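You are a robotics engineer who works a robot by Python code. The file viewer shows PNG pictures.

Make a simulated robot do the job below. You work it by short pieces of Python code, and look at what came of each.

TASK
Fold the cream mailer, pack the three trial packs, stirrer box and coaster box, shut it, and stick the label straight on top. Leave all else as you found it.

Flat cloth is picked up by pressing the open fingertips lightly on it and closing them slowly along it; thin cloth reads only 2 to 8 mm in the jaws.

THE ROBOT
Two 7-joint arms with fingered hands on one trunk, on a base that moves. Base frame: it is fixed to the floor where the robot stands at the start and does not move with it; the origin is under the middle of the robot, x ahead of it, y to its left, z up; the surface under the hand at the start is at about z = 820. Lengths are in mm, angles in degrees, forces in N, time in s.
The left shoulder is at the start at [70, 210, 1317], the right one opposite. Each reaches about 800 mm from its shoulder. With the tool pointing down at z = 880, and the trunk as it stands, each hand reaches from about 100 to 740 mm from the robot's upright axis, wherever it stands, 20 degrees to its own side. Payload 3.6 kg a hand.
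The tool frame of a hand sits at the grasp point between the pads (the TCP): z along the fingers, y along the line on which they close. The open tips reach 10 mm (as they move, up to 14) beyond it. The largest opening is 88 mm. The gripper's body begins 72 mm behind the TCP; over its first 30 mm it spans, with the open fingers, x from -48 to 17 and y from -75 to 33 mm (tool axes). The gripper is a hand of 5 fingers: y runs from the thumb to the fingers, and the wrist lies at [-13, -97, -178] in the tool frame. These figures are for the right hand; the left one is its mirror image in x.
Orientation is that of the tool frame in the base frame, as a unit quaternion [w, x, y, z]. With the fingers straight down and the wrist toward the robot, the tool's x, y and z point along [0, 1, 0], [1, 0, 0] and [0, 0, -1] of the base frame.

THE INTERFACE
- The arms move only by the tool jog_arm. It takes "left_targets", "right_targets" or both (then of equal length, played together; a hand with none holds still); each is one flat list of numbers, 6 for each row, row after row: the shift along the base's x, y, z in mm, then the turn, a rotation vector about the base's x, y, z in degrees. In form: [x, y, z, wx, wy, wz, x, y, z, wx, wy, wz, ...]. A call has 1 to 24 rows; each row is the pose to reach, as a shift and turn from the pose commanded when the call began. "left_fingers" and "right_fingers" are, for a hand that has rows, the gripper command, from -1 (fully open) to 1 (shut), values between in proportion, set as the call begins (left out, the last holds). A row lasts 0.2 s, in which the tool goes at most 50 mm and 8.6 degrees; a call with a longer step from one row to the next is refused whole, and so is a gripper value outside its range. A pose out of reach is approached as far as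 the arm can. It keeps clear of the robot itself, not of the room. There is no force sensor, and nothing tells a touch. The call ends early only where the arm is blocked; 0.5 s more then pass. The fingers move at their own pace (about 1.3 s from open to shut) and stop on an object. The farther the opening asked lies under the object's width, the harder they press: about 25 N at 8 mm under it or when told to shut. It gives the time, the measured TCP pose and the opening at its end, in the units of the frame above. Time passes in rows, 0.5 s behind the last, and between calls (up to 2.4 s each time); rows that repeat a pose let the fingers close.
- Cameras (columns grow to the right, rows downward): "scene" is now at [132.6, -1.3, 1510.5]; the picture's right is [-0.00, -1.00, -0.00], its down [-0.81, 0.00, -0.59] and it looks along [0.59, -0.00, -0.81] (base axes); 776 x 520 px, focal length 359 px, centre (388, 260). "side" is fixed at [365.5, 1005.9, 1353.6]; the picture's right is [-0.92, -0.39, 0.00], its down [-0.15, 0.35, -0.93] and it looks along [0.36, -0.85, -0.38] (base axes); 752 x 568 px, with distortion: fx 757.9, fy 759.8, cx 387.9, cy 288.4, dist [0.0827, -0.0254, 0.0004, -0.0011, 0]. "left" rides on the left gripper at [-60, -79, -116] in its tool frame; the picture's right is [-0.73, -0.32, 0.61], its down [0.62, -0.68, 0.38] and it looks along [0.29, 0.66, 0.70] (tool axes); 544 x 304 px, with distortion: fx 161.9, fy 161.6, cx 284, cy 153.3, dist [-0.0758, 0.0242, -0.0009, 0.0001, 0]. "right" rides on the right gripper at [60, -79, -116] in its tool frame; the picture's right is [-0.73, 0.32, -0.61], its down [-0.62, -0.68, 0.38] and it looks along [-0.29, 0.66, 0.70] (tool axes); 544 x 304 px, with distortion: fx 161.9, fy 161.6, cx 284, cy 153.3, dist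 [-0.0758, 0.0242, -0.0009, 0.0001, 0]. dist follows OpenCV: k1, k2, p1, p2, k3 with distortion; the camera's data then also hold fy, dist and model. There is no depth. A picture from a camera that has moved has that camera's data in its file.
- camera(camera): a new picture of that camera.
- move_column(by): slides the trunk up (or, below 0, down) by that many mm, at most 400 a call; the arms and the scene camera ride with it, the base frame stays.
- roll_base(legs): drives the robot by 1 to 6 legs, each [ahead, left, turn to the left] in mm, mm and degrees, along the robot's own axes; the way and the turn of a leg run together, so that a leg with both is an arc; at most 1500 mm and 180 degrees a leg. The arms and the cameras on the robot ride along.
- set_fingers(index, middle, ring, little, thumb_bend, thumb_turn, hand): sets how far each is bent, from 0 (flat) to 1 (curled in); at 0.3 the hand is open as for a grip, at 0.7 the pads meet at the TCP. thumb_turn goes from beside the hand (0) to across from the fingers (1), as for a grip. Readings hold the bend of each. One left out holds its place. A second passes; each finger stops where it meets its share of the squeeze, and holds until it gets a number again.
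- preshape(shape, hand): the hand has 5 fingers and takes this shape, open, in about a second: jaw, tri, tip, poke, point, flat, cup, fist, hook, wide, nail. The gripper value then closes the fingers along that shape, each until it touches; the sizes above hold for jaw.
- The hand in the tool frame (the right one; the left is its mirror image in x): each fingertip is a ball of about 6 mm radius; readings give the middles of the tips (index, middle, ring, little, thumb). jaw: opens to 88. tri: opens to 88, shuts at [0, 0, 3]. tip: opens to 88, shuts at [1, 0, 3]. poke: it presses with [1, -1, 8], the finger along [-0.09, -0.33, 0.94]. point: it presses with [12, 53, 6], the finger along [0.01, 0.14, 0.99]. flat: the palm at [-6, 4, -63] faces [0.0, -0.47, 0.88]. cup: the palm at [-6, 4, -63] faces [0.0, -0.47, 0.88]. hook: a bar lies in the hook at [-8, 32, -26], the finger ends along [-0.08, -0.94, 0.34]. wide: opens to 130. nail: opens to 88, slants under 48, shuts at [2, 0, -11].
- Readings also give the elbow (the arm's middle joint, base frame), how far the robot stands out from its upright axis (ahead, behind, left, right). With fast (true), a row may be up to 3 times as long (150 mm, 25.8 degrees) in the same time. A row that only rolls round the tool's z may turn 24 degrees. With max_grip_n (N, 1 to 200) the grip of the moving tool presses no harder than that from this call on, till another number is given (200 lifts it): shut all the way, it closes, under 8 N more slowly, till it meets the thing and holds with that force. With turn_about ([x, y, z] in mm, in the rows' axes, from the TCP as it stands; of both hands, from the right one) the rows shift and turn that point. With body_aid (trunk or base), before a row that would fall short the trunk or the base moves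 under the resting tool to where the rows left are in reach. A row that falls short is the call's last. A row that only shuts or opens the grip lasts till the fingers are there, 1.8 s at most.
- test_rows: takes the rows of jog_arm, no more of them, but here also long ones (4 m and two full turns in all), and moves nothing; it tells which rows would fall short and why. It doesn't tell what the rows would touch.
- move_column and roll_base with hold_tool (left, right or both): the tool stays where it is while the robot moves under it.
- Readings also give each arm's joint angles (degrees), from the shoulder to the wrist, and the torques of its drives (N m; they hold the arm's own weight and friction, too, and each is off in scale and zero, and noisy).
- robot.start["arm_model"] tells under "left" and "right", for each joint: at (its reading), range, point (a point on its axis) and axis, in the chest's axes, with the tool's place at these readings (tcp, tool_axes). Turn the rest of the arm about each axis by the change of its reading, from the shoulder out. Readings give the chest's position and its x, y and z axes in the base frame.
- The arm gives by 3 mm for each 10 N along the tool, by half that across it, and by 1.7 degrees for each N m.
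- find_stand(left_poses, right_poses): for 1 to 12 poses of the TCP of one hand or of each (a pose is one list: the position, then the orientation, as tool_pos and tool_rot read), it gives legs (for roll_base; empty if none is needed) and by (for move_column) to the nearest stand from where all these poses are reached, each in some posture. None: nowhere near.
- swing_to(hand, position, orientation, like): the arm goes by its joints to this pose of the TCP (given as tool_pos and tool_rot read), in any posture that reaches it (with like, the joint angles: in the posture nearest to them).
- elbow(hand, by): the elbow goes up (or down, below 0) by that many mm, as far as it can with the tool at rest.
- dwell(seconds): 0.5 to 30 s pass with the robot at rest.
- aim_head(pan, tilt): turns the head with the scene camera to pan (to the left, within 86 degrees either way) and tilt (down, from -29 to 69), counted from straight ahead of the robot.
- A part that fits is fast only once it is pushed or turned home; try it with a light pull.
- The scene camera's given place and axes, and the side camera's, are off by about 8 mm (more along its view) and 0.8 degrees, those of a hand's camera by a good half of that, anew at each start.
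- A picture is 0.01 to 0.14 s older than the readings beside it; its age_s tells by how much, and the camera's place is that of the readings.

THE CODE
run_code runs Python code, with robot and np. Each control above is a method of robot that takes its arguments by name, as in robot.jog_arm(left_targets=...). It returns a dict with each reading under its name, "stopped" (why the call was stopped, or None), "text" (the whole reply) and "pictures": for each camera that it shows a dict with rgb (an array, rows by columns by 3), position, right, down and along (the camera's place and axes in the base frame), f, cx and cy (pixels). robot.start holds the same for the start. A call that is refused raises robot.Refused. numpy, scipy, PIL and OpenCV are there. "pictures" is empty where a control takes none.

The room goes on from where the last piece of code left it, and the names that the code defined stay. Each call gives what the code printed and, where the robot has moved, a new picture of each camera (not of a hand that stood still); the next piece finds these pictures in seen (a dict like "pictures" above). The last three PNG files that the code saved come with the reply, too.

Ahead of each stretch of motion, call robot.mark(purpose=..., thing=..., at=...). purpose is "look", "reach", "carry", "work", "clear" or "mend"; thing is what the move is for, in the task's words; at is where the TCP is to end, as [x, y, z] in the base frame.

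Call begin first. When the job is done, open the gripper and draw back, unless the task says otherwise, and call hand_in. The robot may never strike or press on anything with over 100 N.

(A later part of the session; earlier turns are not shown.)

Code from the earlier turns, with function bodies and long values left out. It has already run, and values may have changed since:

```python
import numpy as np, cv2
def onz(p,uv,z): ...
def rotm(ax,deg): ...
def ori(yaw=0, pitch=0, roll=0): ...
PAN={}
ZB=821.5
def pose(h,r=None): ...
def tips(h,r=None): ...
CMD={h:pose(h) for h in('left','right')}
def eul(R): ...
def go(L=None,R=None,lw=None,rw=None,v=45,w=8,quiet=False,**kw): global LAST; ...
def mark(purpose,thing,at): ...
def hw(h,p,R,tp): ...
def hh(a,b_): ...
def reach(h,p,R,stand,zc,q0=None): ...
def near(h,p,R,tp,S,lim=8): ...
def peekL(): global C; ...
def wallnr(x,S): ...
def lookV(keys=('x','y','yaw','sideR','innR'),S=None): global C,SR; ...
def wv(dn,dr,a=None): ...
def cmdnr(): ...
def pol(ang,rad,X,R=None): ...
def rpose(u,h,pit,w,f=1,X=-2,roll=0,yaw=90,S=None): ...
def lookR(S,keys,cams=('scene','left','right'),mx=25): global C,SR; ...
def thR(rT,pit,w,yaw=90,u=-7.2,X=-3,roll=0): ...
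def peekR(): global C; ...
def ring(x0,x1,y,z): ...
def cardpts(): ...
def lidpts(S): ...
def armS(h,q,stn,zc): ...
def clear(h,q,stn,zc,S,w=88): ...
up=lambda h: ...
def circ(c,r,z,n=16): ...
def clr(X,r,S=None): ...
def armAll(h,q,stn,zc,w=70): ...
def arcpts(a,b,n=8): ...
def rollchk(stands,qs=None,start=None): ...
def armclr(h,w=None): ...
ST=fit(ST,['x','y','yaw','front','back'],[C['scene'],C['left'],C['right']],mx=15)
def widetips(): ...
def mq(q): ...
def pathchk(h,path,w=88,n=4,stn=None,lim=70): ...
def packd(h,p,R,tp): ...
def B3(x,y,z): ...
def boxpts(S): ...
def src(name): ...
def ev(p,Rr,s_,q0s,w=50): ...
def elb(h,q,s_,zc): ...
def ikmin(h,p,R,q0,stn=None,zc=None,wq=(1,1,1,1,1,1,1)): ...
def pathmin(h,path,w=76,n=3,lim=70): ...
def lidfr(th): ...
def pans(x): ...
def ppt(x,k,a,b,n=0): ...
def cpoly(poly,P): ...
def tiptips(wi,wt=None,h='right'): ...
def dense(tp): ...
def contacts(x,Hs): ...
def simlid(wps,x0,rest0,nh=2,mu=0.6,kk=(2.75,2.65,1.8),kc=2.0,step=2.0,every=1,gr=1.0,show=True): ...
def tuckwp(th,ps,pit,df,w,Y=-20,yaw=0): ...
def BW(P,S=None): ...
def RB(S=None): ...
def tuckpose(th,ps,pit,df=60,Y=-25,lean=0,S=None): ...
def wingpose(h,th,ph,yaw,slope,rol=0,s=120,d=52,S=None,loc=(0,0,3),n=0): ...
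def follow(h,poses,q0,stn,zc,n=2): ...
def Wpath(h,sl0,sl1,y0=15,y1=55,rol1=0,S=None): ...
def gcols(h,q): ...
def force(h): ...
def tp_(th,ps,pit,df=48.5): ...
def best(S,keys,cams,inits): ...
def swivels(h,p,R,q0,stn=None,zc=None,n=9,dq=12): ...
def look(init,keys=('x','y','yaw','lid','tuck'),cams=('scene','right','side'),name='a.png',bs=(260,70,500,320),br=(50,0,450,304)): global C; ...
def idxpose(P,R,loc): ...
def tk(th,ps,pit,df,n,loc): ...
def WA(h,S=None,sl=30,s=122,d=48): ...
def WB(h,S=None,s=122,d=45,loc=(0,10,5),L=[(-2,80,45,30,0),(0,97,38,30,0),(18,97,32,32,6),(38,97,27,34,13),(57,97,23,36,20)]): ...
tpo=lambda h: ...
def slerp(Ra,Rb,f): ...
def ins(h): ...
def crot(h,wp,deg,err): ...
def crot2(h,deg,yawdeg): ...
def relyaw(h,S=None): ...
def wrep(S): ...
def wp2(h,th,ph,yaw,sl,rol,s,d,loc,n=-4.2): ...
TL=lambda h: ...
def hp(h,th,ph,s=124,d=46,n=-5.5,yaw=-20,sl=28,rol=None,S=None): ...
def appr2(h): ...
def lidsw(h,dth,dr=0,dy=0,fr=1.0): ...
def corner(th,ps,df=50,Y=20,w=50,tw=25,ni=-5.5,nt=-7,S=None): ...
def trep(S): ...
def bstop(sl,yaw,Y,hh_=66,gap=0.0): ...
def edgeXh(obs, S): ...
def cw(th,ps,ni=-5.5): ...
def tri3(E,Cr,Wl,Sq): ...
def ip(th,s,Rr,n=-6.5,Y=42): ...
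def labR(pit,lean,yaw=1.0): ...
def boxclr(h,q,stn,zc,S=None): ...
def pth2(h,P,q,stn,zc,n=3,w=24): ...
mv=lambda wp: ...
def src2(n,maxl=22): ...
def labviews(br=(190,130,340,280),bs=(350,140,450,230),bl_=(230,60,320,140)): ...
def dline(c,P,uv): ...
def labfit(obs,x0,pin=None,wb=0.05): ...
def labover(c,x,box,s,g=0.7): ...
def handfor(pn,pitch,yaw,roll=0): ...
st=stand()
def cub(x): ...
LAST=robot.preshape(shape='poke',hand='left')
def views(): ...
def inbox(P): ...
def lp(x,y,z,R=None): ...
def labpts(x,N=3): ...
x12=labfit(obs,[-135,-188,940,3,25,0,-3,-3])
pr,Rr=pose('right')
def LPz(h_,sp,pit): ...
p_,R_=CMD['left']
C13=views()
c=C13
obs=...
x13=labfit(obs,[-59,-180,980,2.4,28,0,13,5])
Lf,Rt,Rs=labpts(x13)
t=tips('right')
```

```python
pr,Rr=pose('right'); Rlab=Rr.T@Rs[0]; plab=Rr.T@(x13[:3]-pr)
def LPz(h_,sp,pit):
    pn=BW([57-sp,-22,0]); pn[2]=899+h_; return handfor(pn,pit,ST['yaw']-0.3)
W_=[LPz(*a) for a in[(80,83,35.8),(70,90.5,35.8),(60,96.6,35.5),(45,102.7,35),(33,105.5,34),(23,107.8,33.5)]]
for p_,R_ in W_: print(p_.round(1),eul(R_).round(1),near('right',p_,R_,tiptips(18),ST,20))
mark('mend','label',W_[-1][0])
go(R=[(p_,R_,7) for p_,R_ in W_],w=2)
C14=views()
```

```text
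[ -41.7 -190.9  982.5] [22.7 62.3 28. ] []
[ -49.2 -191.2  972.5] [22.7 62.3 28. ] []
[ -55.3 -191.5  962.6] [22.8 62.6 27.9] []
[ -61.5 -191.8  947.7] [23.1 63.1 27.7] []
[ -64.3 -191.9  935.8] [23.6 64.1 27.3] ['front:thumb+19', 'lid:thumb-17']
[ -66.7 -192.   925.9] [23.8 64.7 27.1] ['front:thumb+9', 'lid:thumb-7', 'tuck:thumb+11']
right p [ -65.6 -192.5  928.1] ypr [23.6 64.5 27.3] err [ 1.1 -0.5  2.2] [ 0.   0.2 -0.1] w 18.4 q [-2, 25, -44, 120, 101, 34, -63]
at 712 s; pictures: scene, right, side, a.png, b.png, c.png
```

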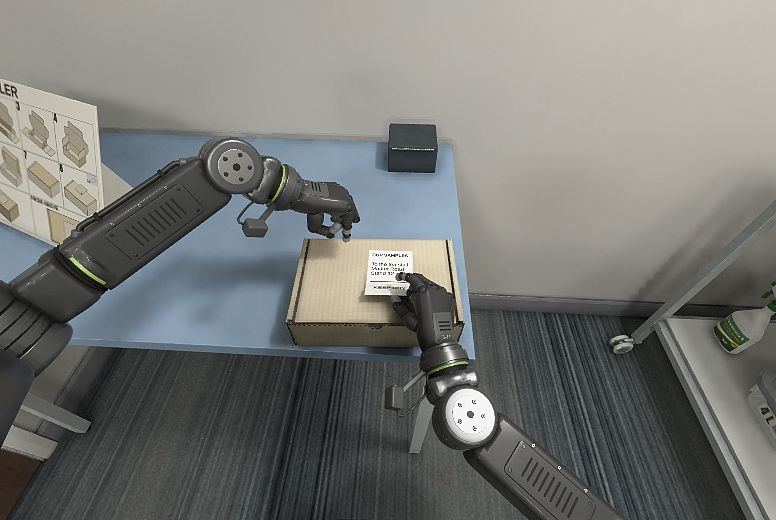

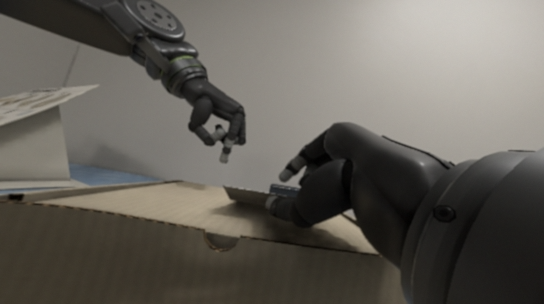

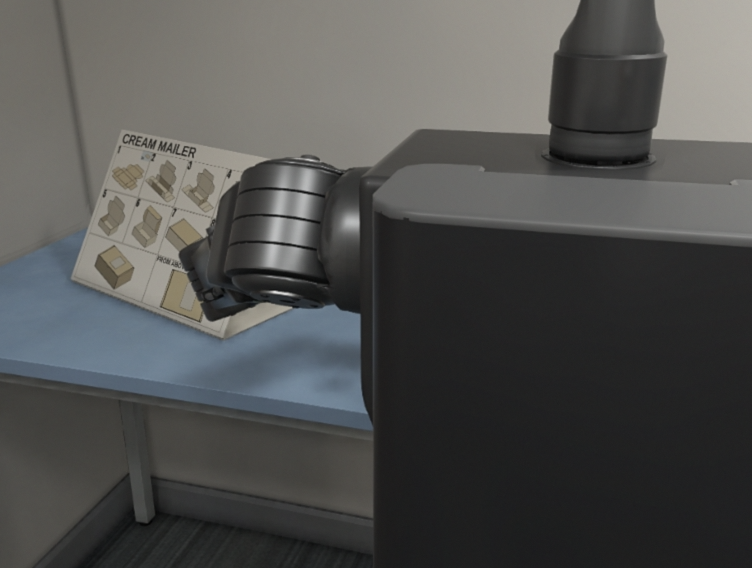

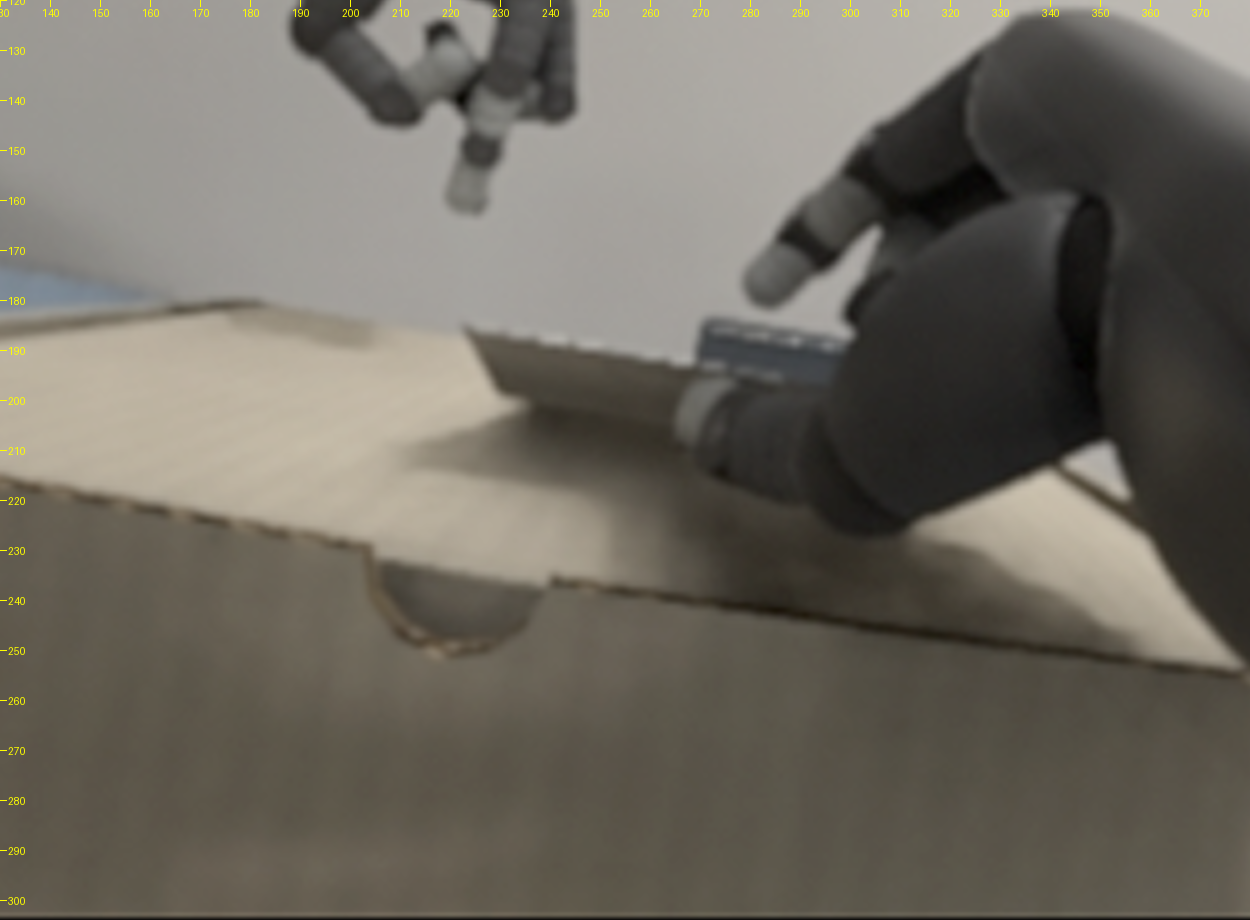

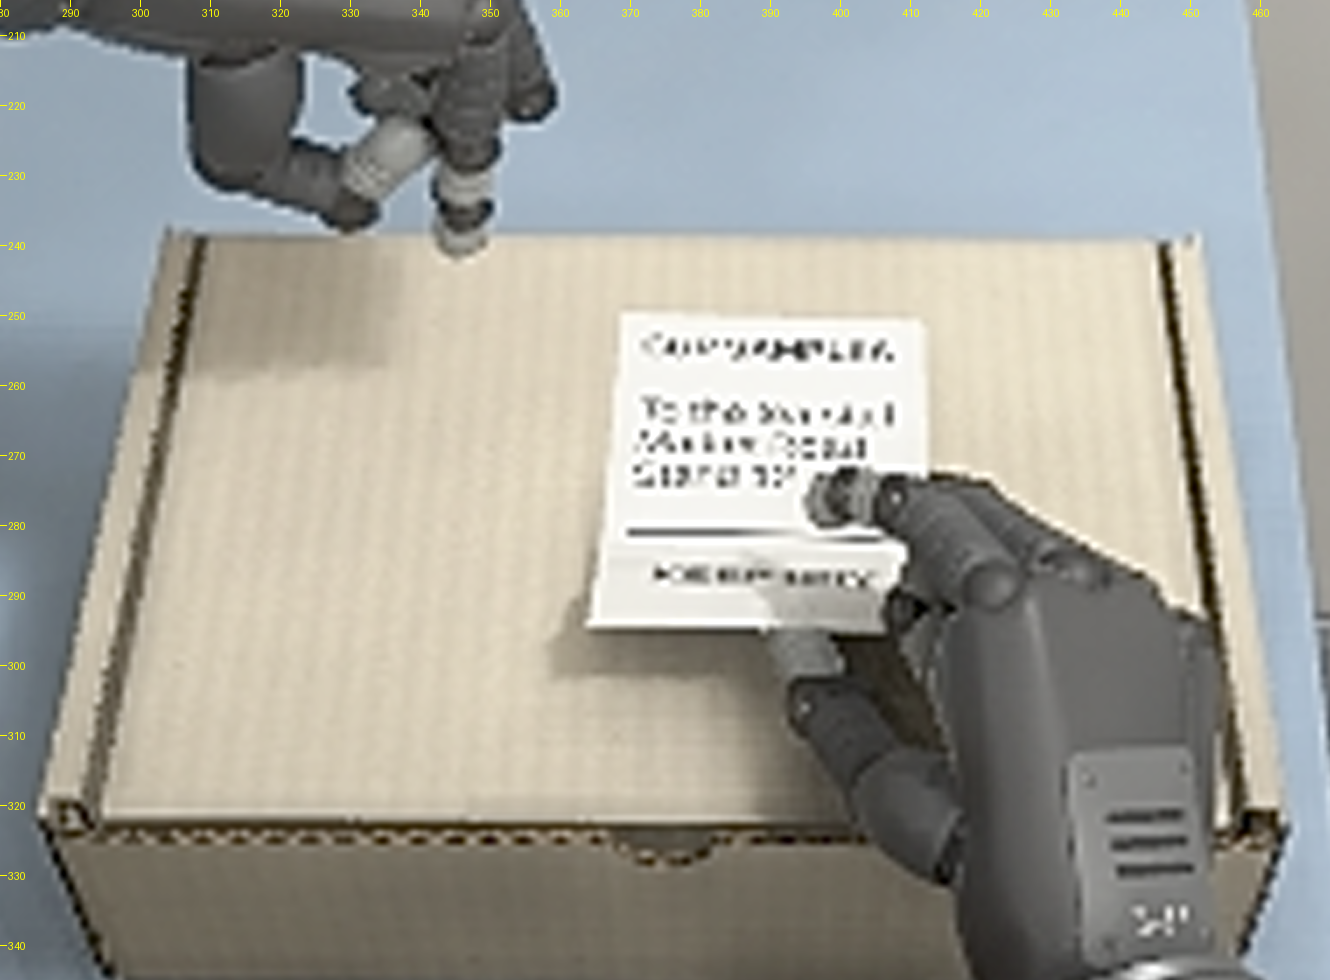

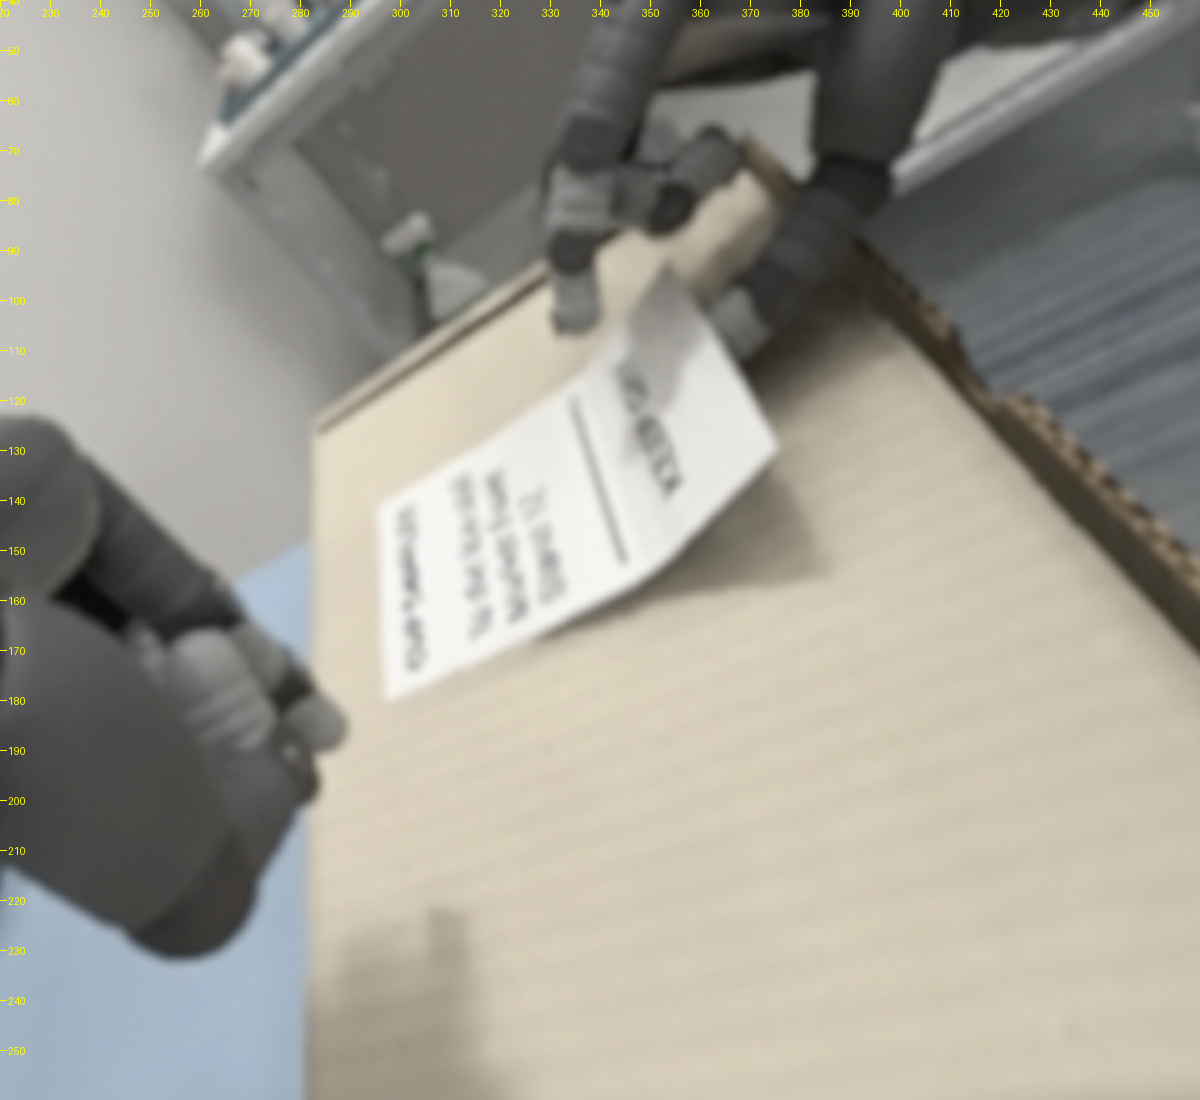

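```python
c=C14
from scipy.ndimage import map_coordinates
def edge(c,uv0,uv1,n=12,hw_=3,ch=2):
    # subpixel edge along a segment (strongest gradient across)
    g=c['rgb'][...,ch].astype(float); a,b=np.array(uv0,float),np.array(uv1,float); d=(b-a)/np.linalg.norm(b-a); nn=np.array([-d[1],d[0]]); out=[]
    s=np.linspace(-hw_,hw_,int(hw_*20)+1)
    for f in np.linspace(0,1,n):
        p=a+f*(b-a); pr=np.mean([map_coordinates(g,[(p+k*d)[1]+s*nn[1],(p+k*d)[0]+s*nn[0]],order=3) for k in(-1,0,1)],0); gr=np.abs(np.gradient(pr)); i=gr.argmax(); w=np.clip(gr-0.6*gr[i],0,None)*(np.abs(s-s[i])<1.2); out.append(p+nn*(w@s)/w.sum())
    return np.array(out)
def hd(c,E,z):
    P=(onz(c,E,z)-[ST['x'],ST['y'],ZB])@RB(); m=P[:,:2].mean(0); v=np.linalg.svd(P[:,:2]-m)[2][0]; a=np.degrees(np.arctan2(v[1],v[0])); return m.round(1).tolist(),round((a+45)%90-45,2)
s_=c['scene']; l_=c['left']
print('scene far',hd(s_,edge(s_,(371,249.7),(409,250.8)),901),'left',hd(s_,edge(s_,(368.5,252),(367,268)),901),'right',hd(s_,edge(s_,(411.8,253),(412.5,270)),901))
print('scene lid back',hd(s_,edge(s_,(356,238.7),(444,239.2),ch=0),902),'front',hd(s_,edge(s_,(300,321.6),(362,322.2),hw_=1.5),897))
print('left far',hd(l_,edge(l_,(296.8,177),(295.3,145)),901),'left',hd(l_,edge(l_,(299,179),(322,169)),901),'right',hd(l_,edge(l_,(297,140.5),(313,132)),901),'lid back',hd(l_,edge(l_,(282.7,130),(282.3,160),ch=0),902),hd(l_,edge(l_,(281.7,205),(281.2,255),ch=0),902))
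```

```text
scene far ([55.8, -23.6], np.float64(-1.62)) left ([36.6, 14.2], np.float64(-1.36)) right ([34.5, -62.2], np.float64(-0.88))
scene lid back ([86.2, -41.7], np.float64(-0.15)) front ([-83.7, 64.9], np.float64(-0.22))
left far ([58.5, -23.7], np.float64(-1.65)) left ([38.0, 10.4], np.float64(-2.41)) right ([38.8, -63.2], np.float64(8.59)) lid back ([84.6, -74.6], np.float64(0.77)) ([85.0, 68.1], np.float64(1.81))
at 712 s; pictures: none, as the robot has not moved
```

```python
pR,RR_=CMD['right']; cth=tips('right')[4]; Rz=rotm([0,0,1],1.6)
pR2=cth+Rz@(pR-cth)+[0,0,-2]; RR2=Rz@RR_
mark('work','label',lp(40,-22,90)[0])
go(L=[(*lp(41,-12,104),22),(*lp(40,-22,90),10)],R=[(pR2,RR2)],w=1)
C15=views(); c=C15; s_=c['scene']
print('scene right',hd(s_,edge(s_,(410.5,253),(412,270)),901),'left',hd(s_,edge(s_,(367,258),(366,272)),901))
```

```text
left p [  16.  -175.7  920.4] ypr [-72.1  12.1   0.1] err [ 1.3 -0.4  0.9] [-0.  -0.1 -0.1] w 0.2 q [56, 27, -60, 89, 81, -56, -28]
right p [ -66.  -193.7  925.2] ypr [25.1 64.7 27.1] err [ 0.5 -1.9  1.3] [-0.  -0.1 -0.3] w 18.1 q [-2, 26, -44, 119, 100, 32, -61]
scene right ([34.6, -61.0], np.float64(6.22)) left ([25.4, 14.1], np.float64(-0.73))
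at 714 s; pictures: scene, left, side, a.png, b.png, c.png
```

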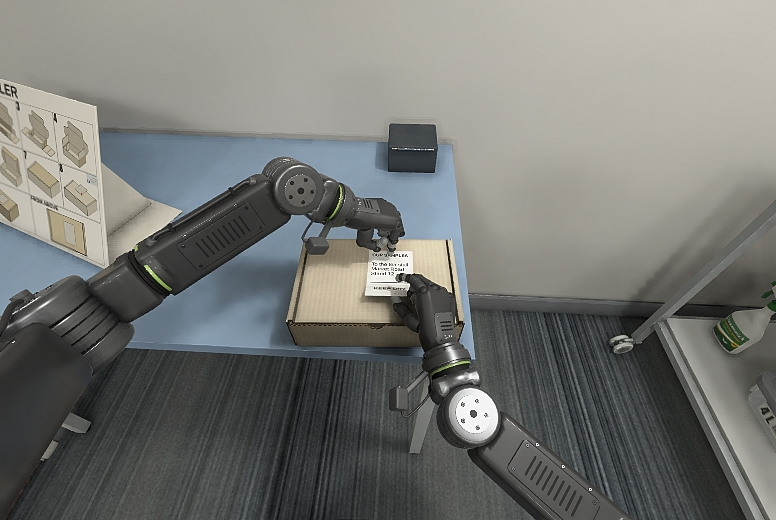

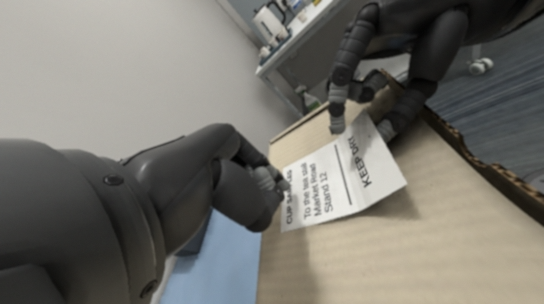

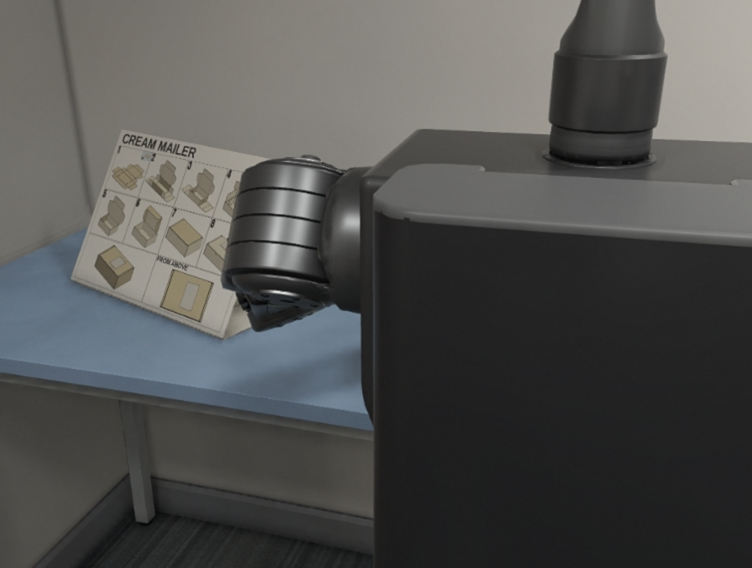

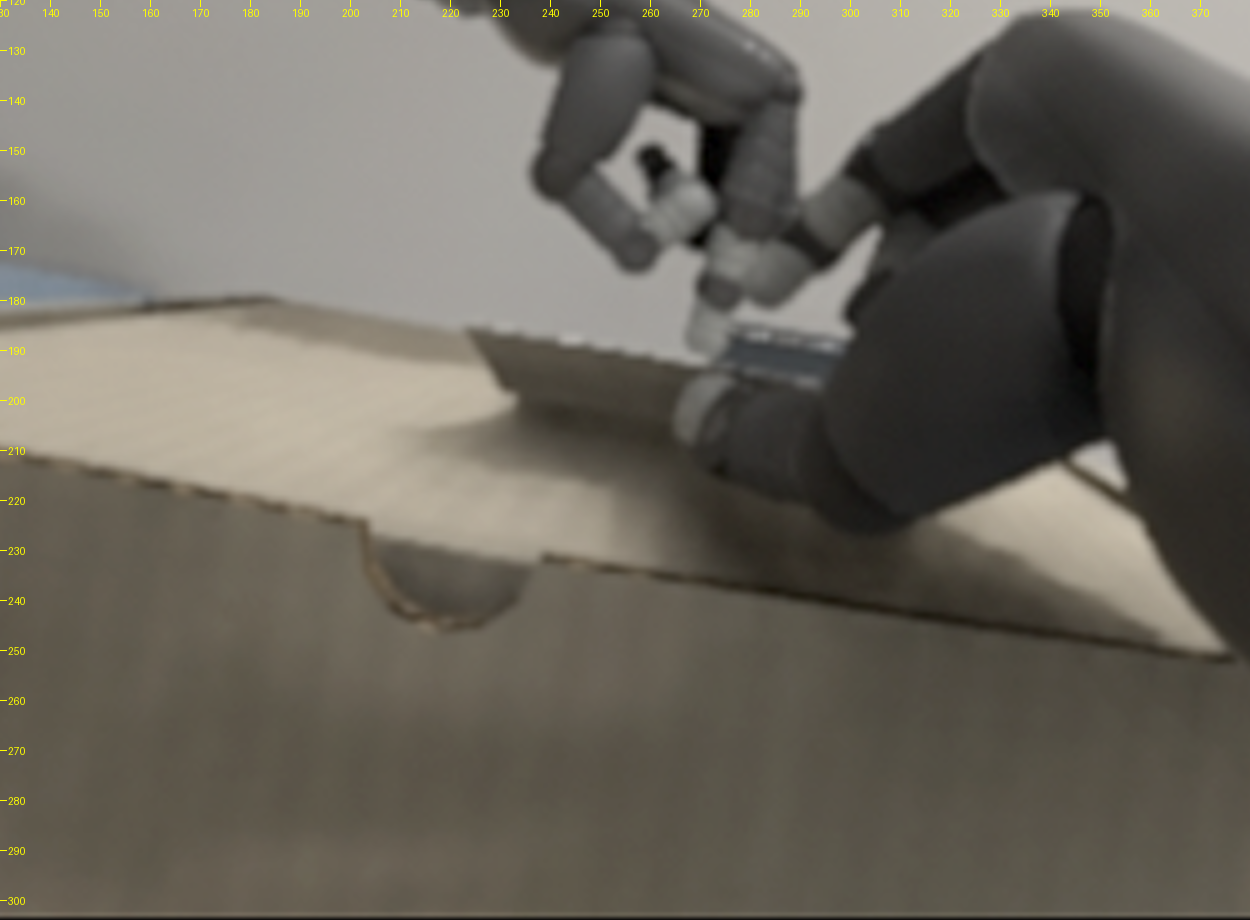

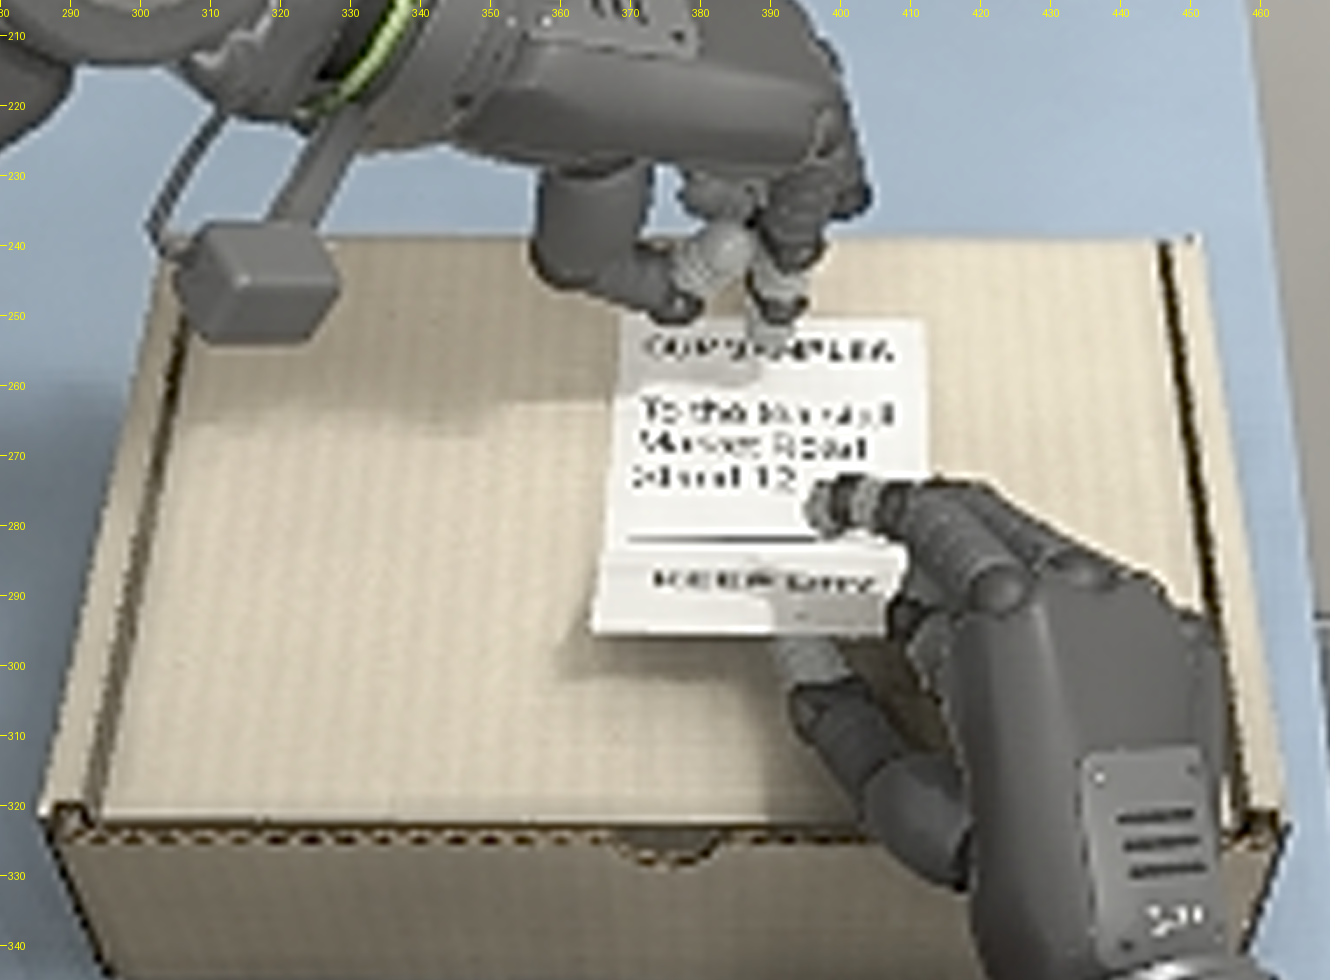

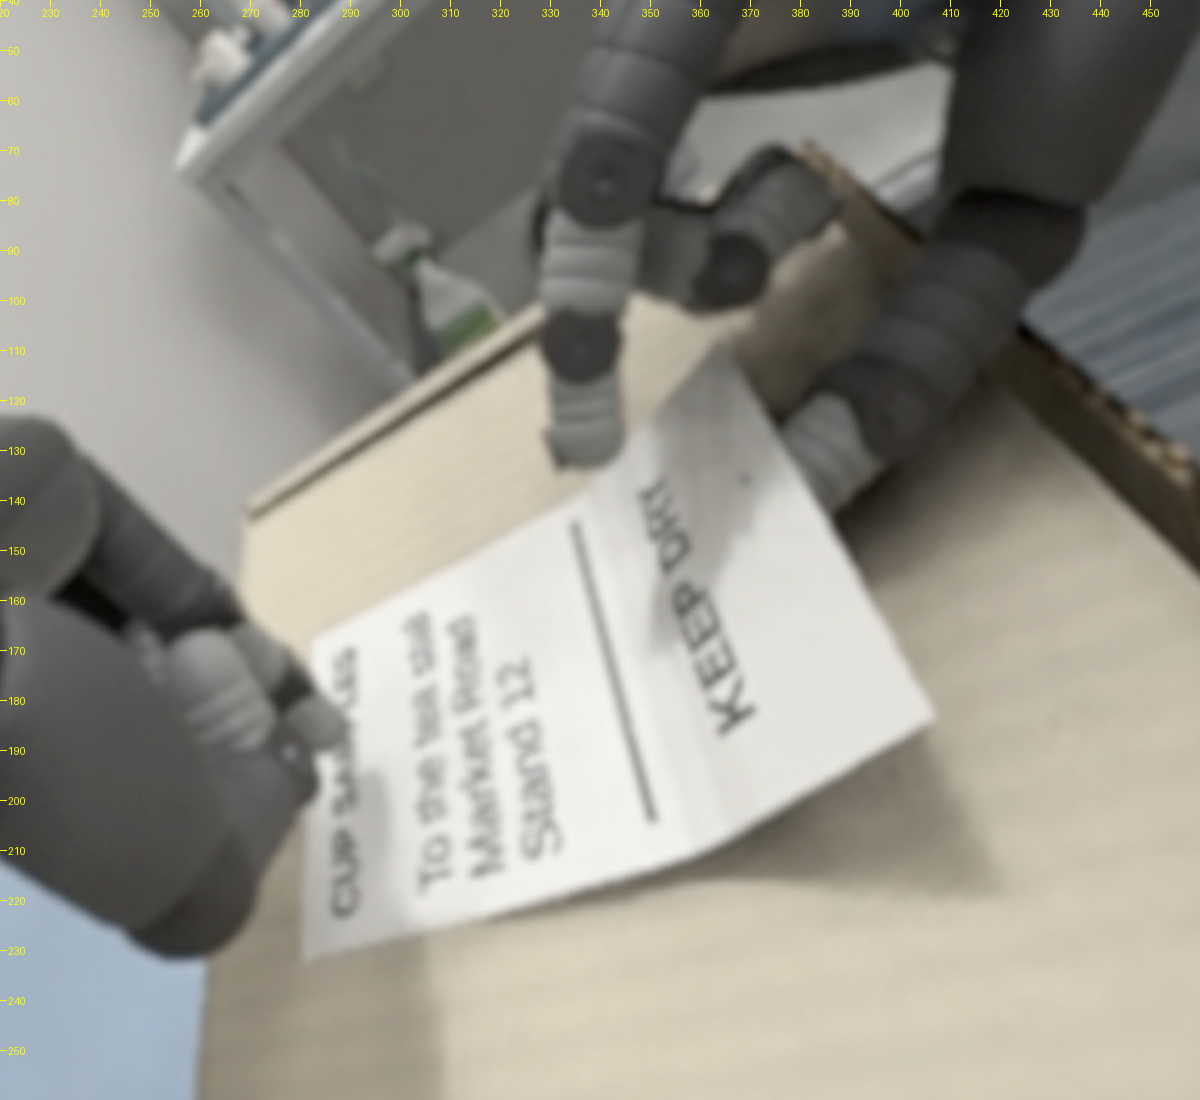

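```python
print('far',hd(s_,edge(s_,(397,250.7),(409,250.8),hw_=2),901),'right',hd(s_,edge(s_,(411.8,253),(412.5,270),hw_=1.5),901),'near',hd(s_,edge(s_,(367,295.6),(388,295.7),hw_=2),921),'line')
print('lid front',hd(s_,edge(s_,(300,322),(362,322.4),hw_=1.5),897),'back',hd(s_,edge(s_,(407,239),(444,239.2),ch=0,hw_=2),902),hd(s_,edge(s_,(331,238.7),(353,238.8),ch=0,hw_=2),902))
mark('work','label',lp(40,-22,73)[0])
go(L=[(*lp(40,-22,81),8),(*lp(40,-22,73),3),(*lp(40,-22,73),3)])
print(force('left')[0],LAST['left_fingertips'][0],inbox(tips('left')[0]))
C16=views()
```

```text
far ([59.4, -46.7], np.float64(0.51)) right ([34.5, -62.4], np.float64(-1.26)) near ([-50.6, -5.0], np.float64(0.27)) line
lid front ([-83.8, 64.8], np.float64(-0.16)) back ([86.0, -87.8], np.float64(0.03)) ([85.7, 63.0], np.float64(0.56))
left p [  16.3 -175.6  908.8] ypr [-72.1  12.4   0.3] err [ 1.6 -0.2  6.3] [-0.3 -0.4 -0.1] w 0.2 q [55, 27, -60, 88, 81, -55, -30]
[ -0.4   0.5 -11.7] [-1.9, -0.3, 3.3] [ 41.2 -23.3  84. ]
at 716 s; pictures: scene, left, side, a.png, b.png, c.png
```

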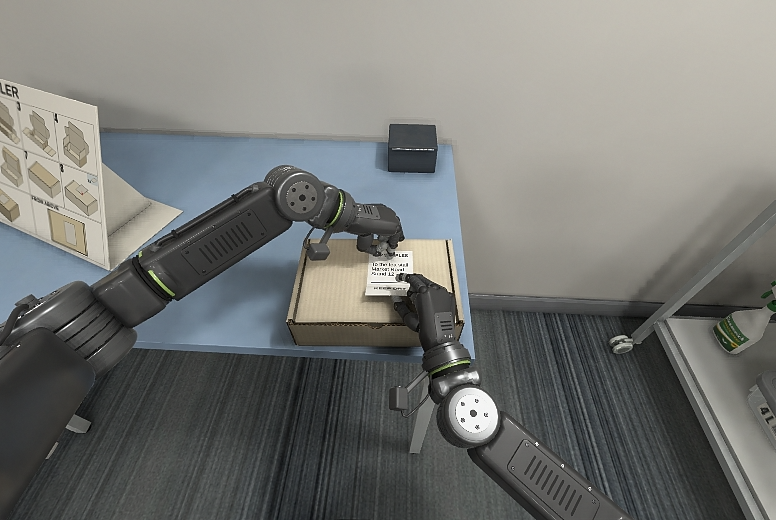

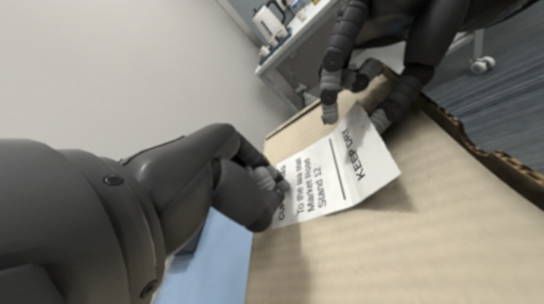

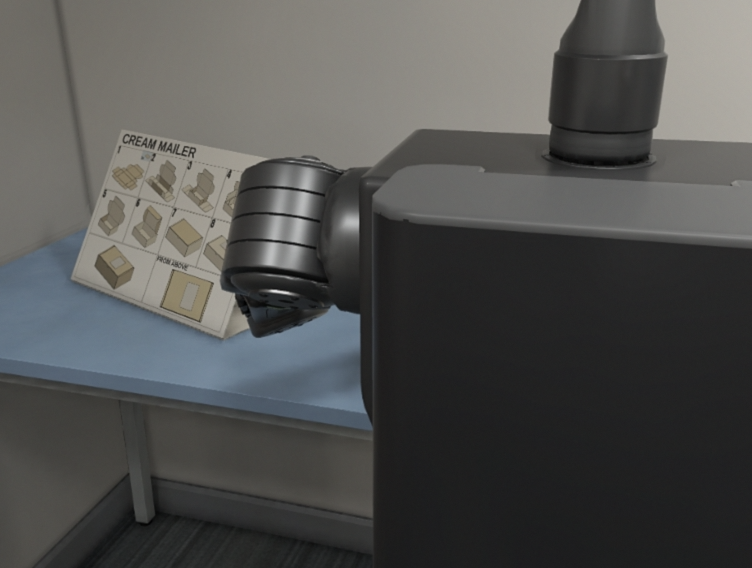

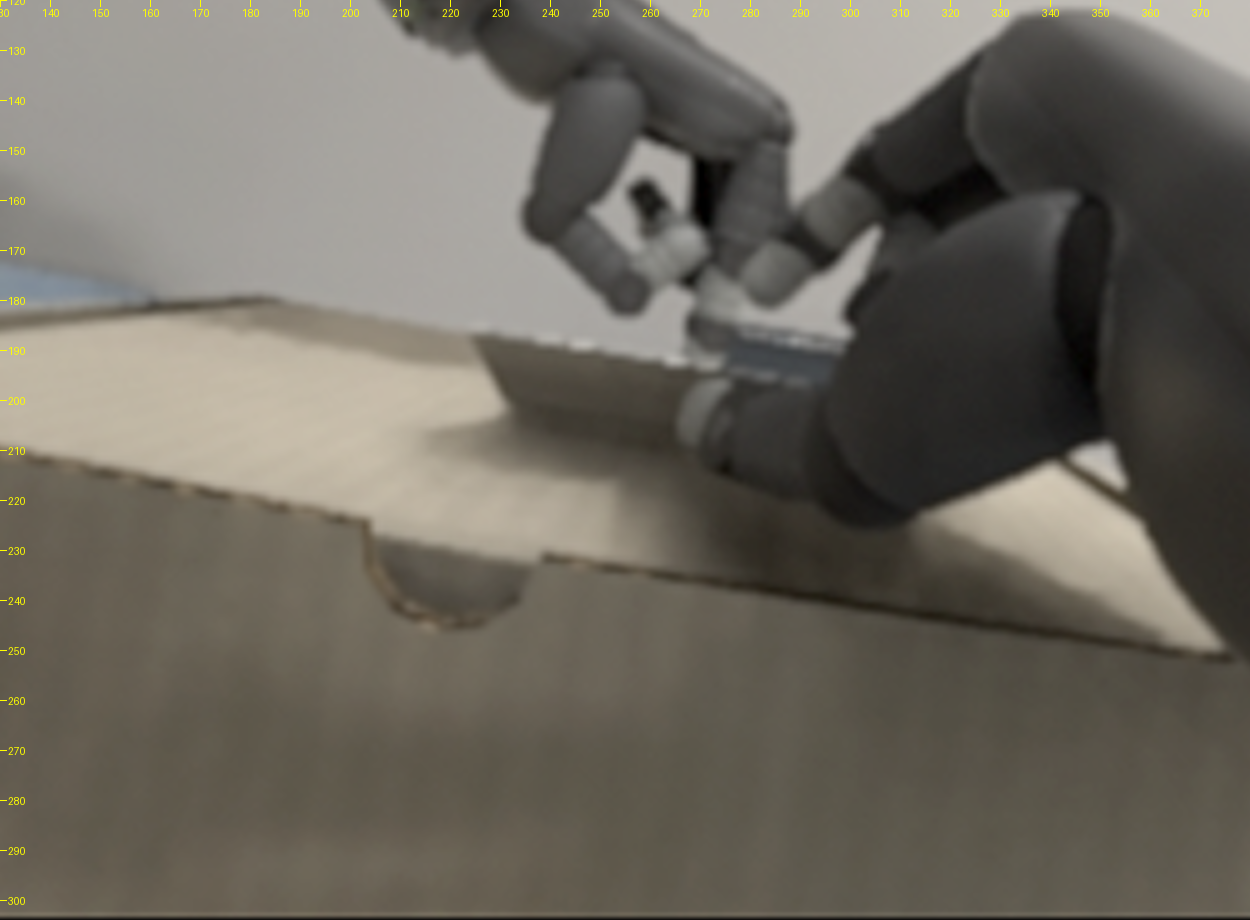

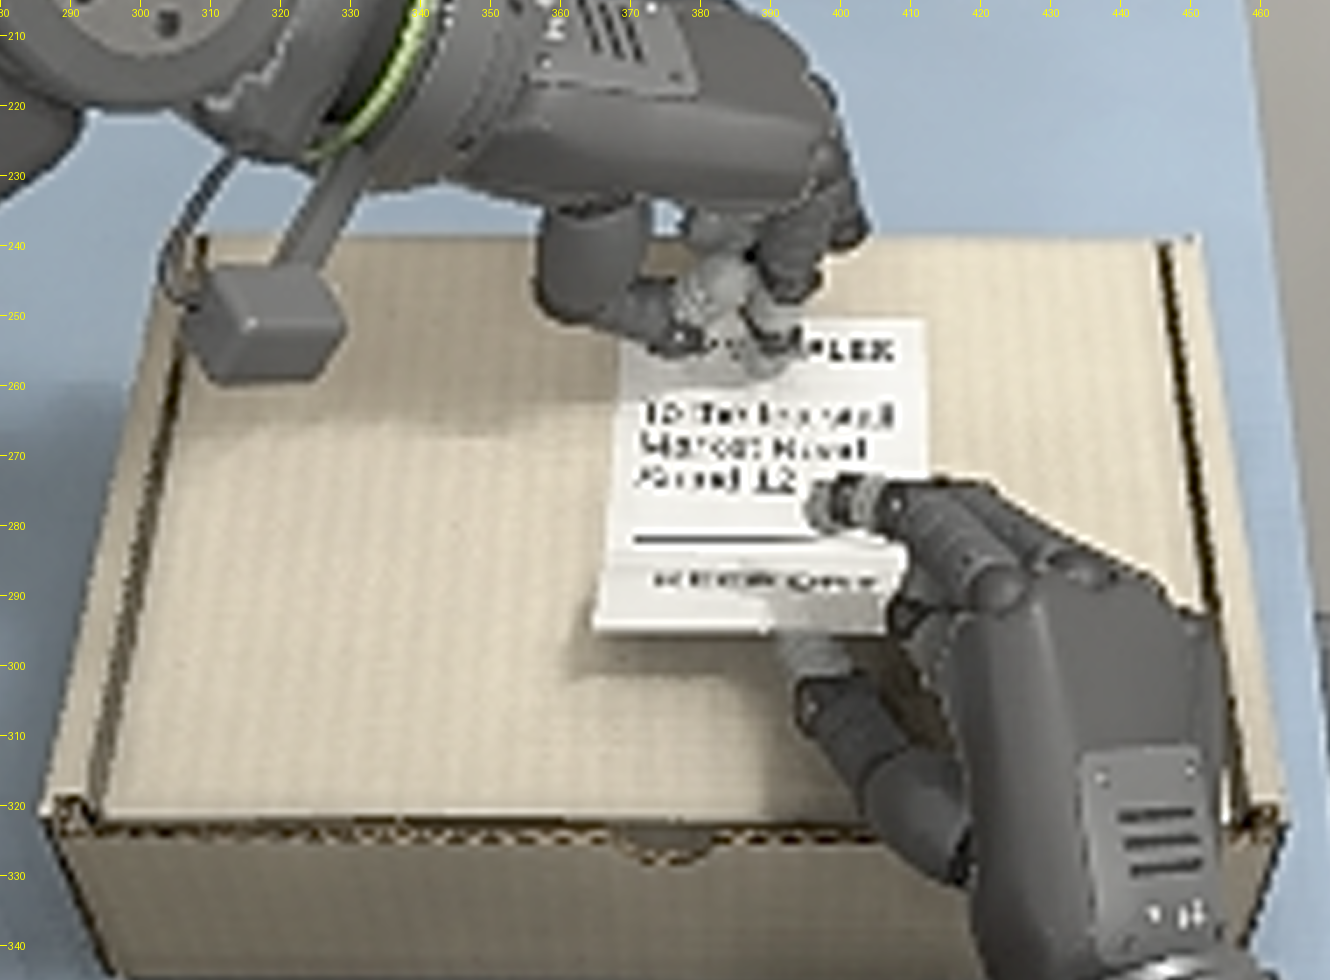

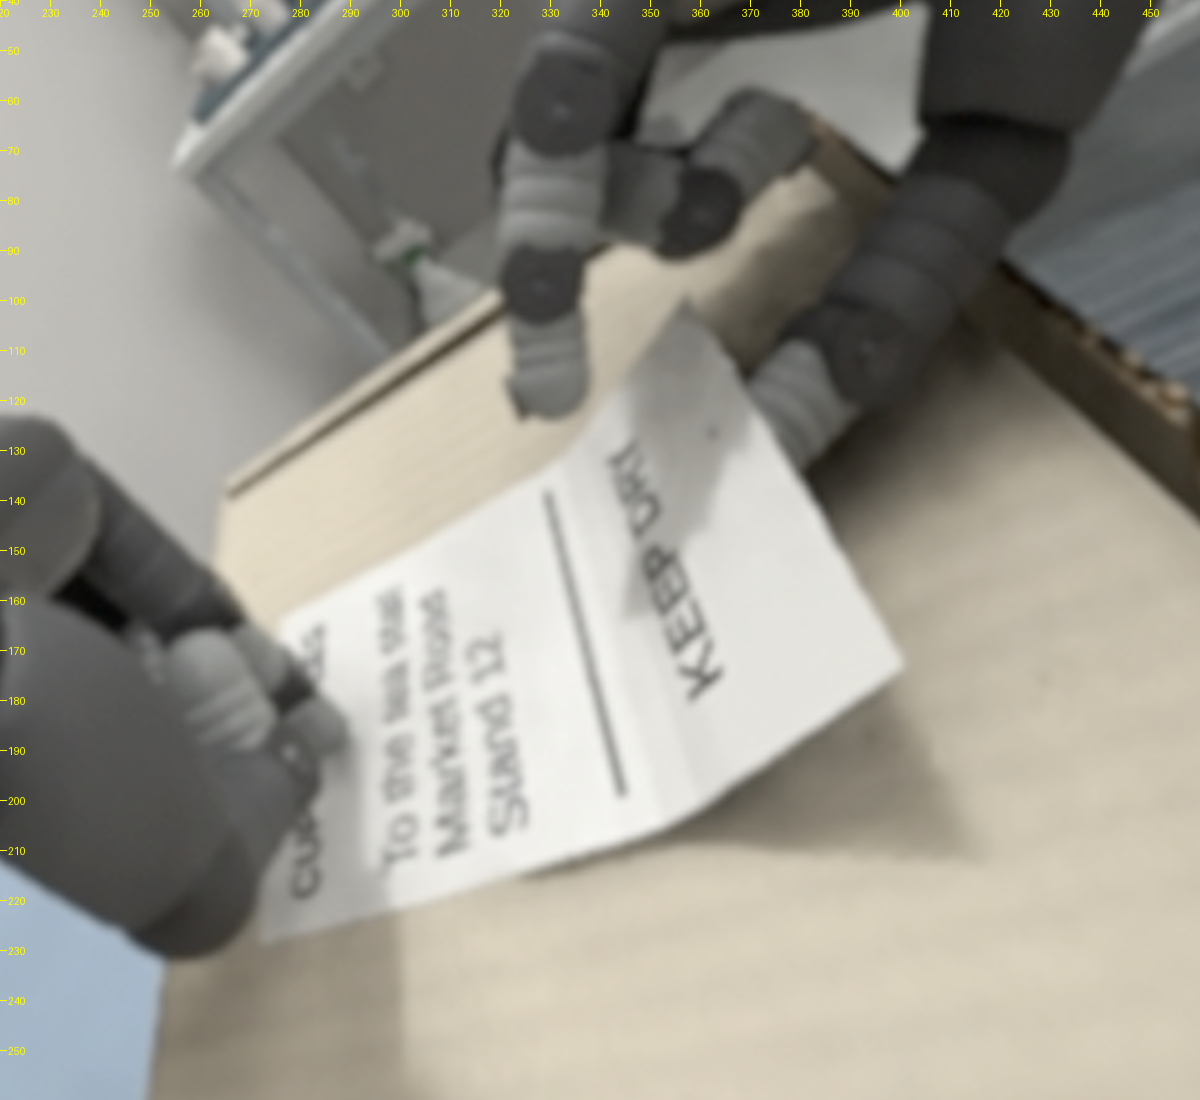

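```python
for z in(88,78): print(hh(hw('left',*lp(3,-20,z),LAST['left_fingertips']),hw('right',*pose('right'),LAST['right_fingertips'])))
print(inbox(tips('right')))
mark('work','label',lp(3,-22,69)[0])
go(L=[(*lp(40,-22,85),6),(*lp(22,-21,90),12),(*lp(3,-22,85),12),(*lp(3,-22,78),6),(*lp(3,-22,69),3),(*lp(3,-22,69),3)])
print(force('left')[0],LAST['left_fingertips'][0],inbox(tips('left')[0]),force('right')[0])
C17=views()
```

```text
index/index 18
index/index 17
[[-27.9 -37.7 114.1]
 [-70.4 -63.3 113.1]
 [-71.4 -78.4 107.7]
 [-73.3 -87.4 104.5]
 [-47.4 -33.1  89.2]]
left p [ -22.9 -175.3  906.4] ypr [-72.   12.6   0.4] err [-0.5  1.5  7.9] [-0.4 -0.6 -0. ] w 0.2 q [53, 32, -62, 98, 77, -52, -22]
[ -1.4  -0.2 -18.7] [-1.9, -0.3, 3.3] [  2.1 -21.4  81.6] [ 3.4  2.2 -1.1]
at 719 s; pictures: scene, left, side, a.png, b.png, c.png
```

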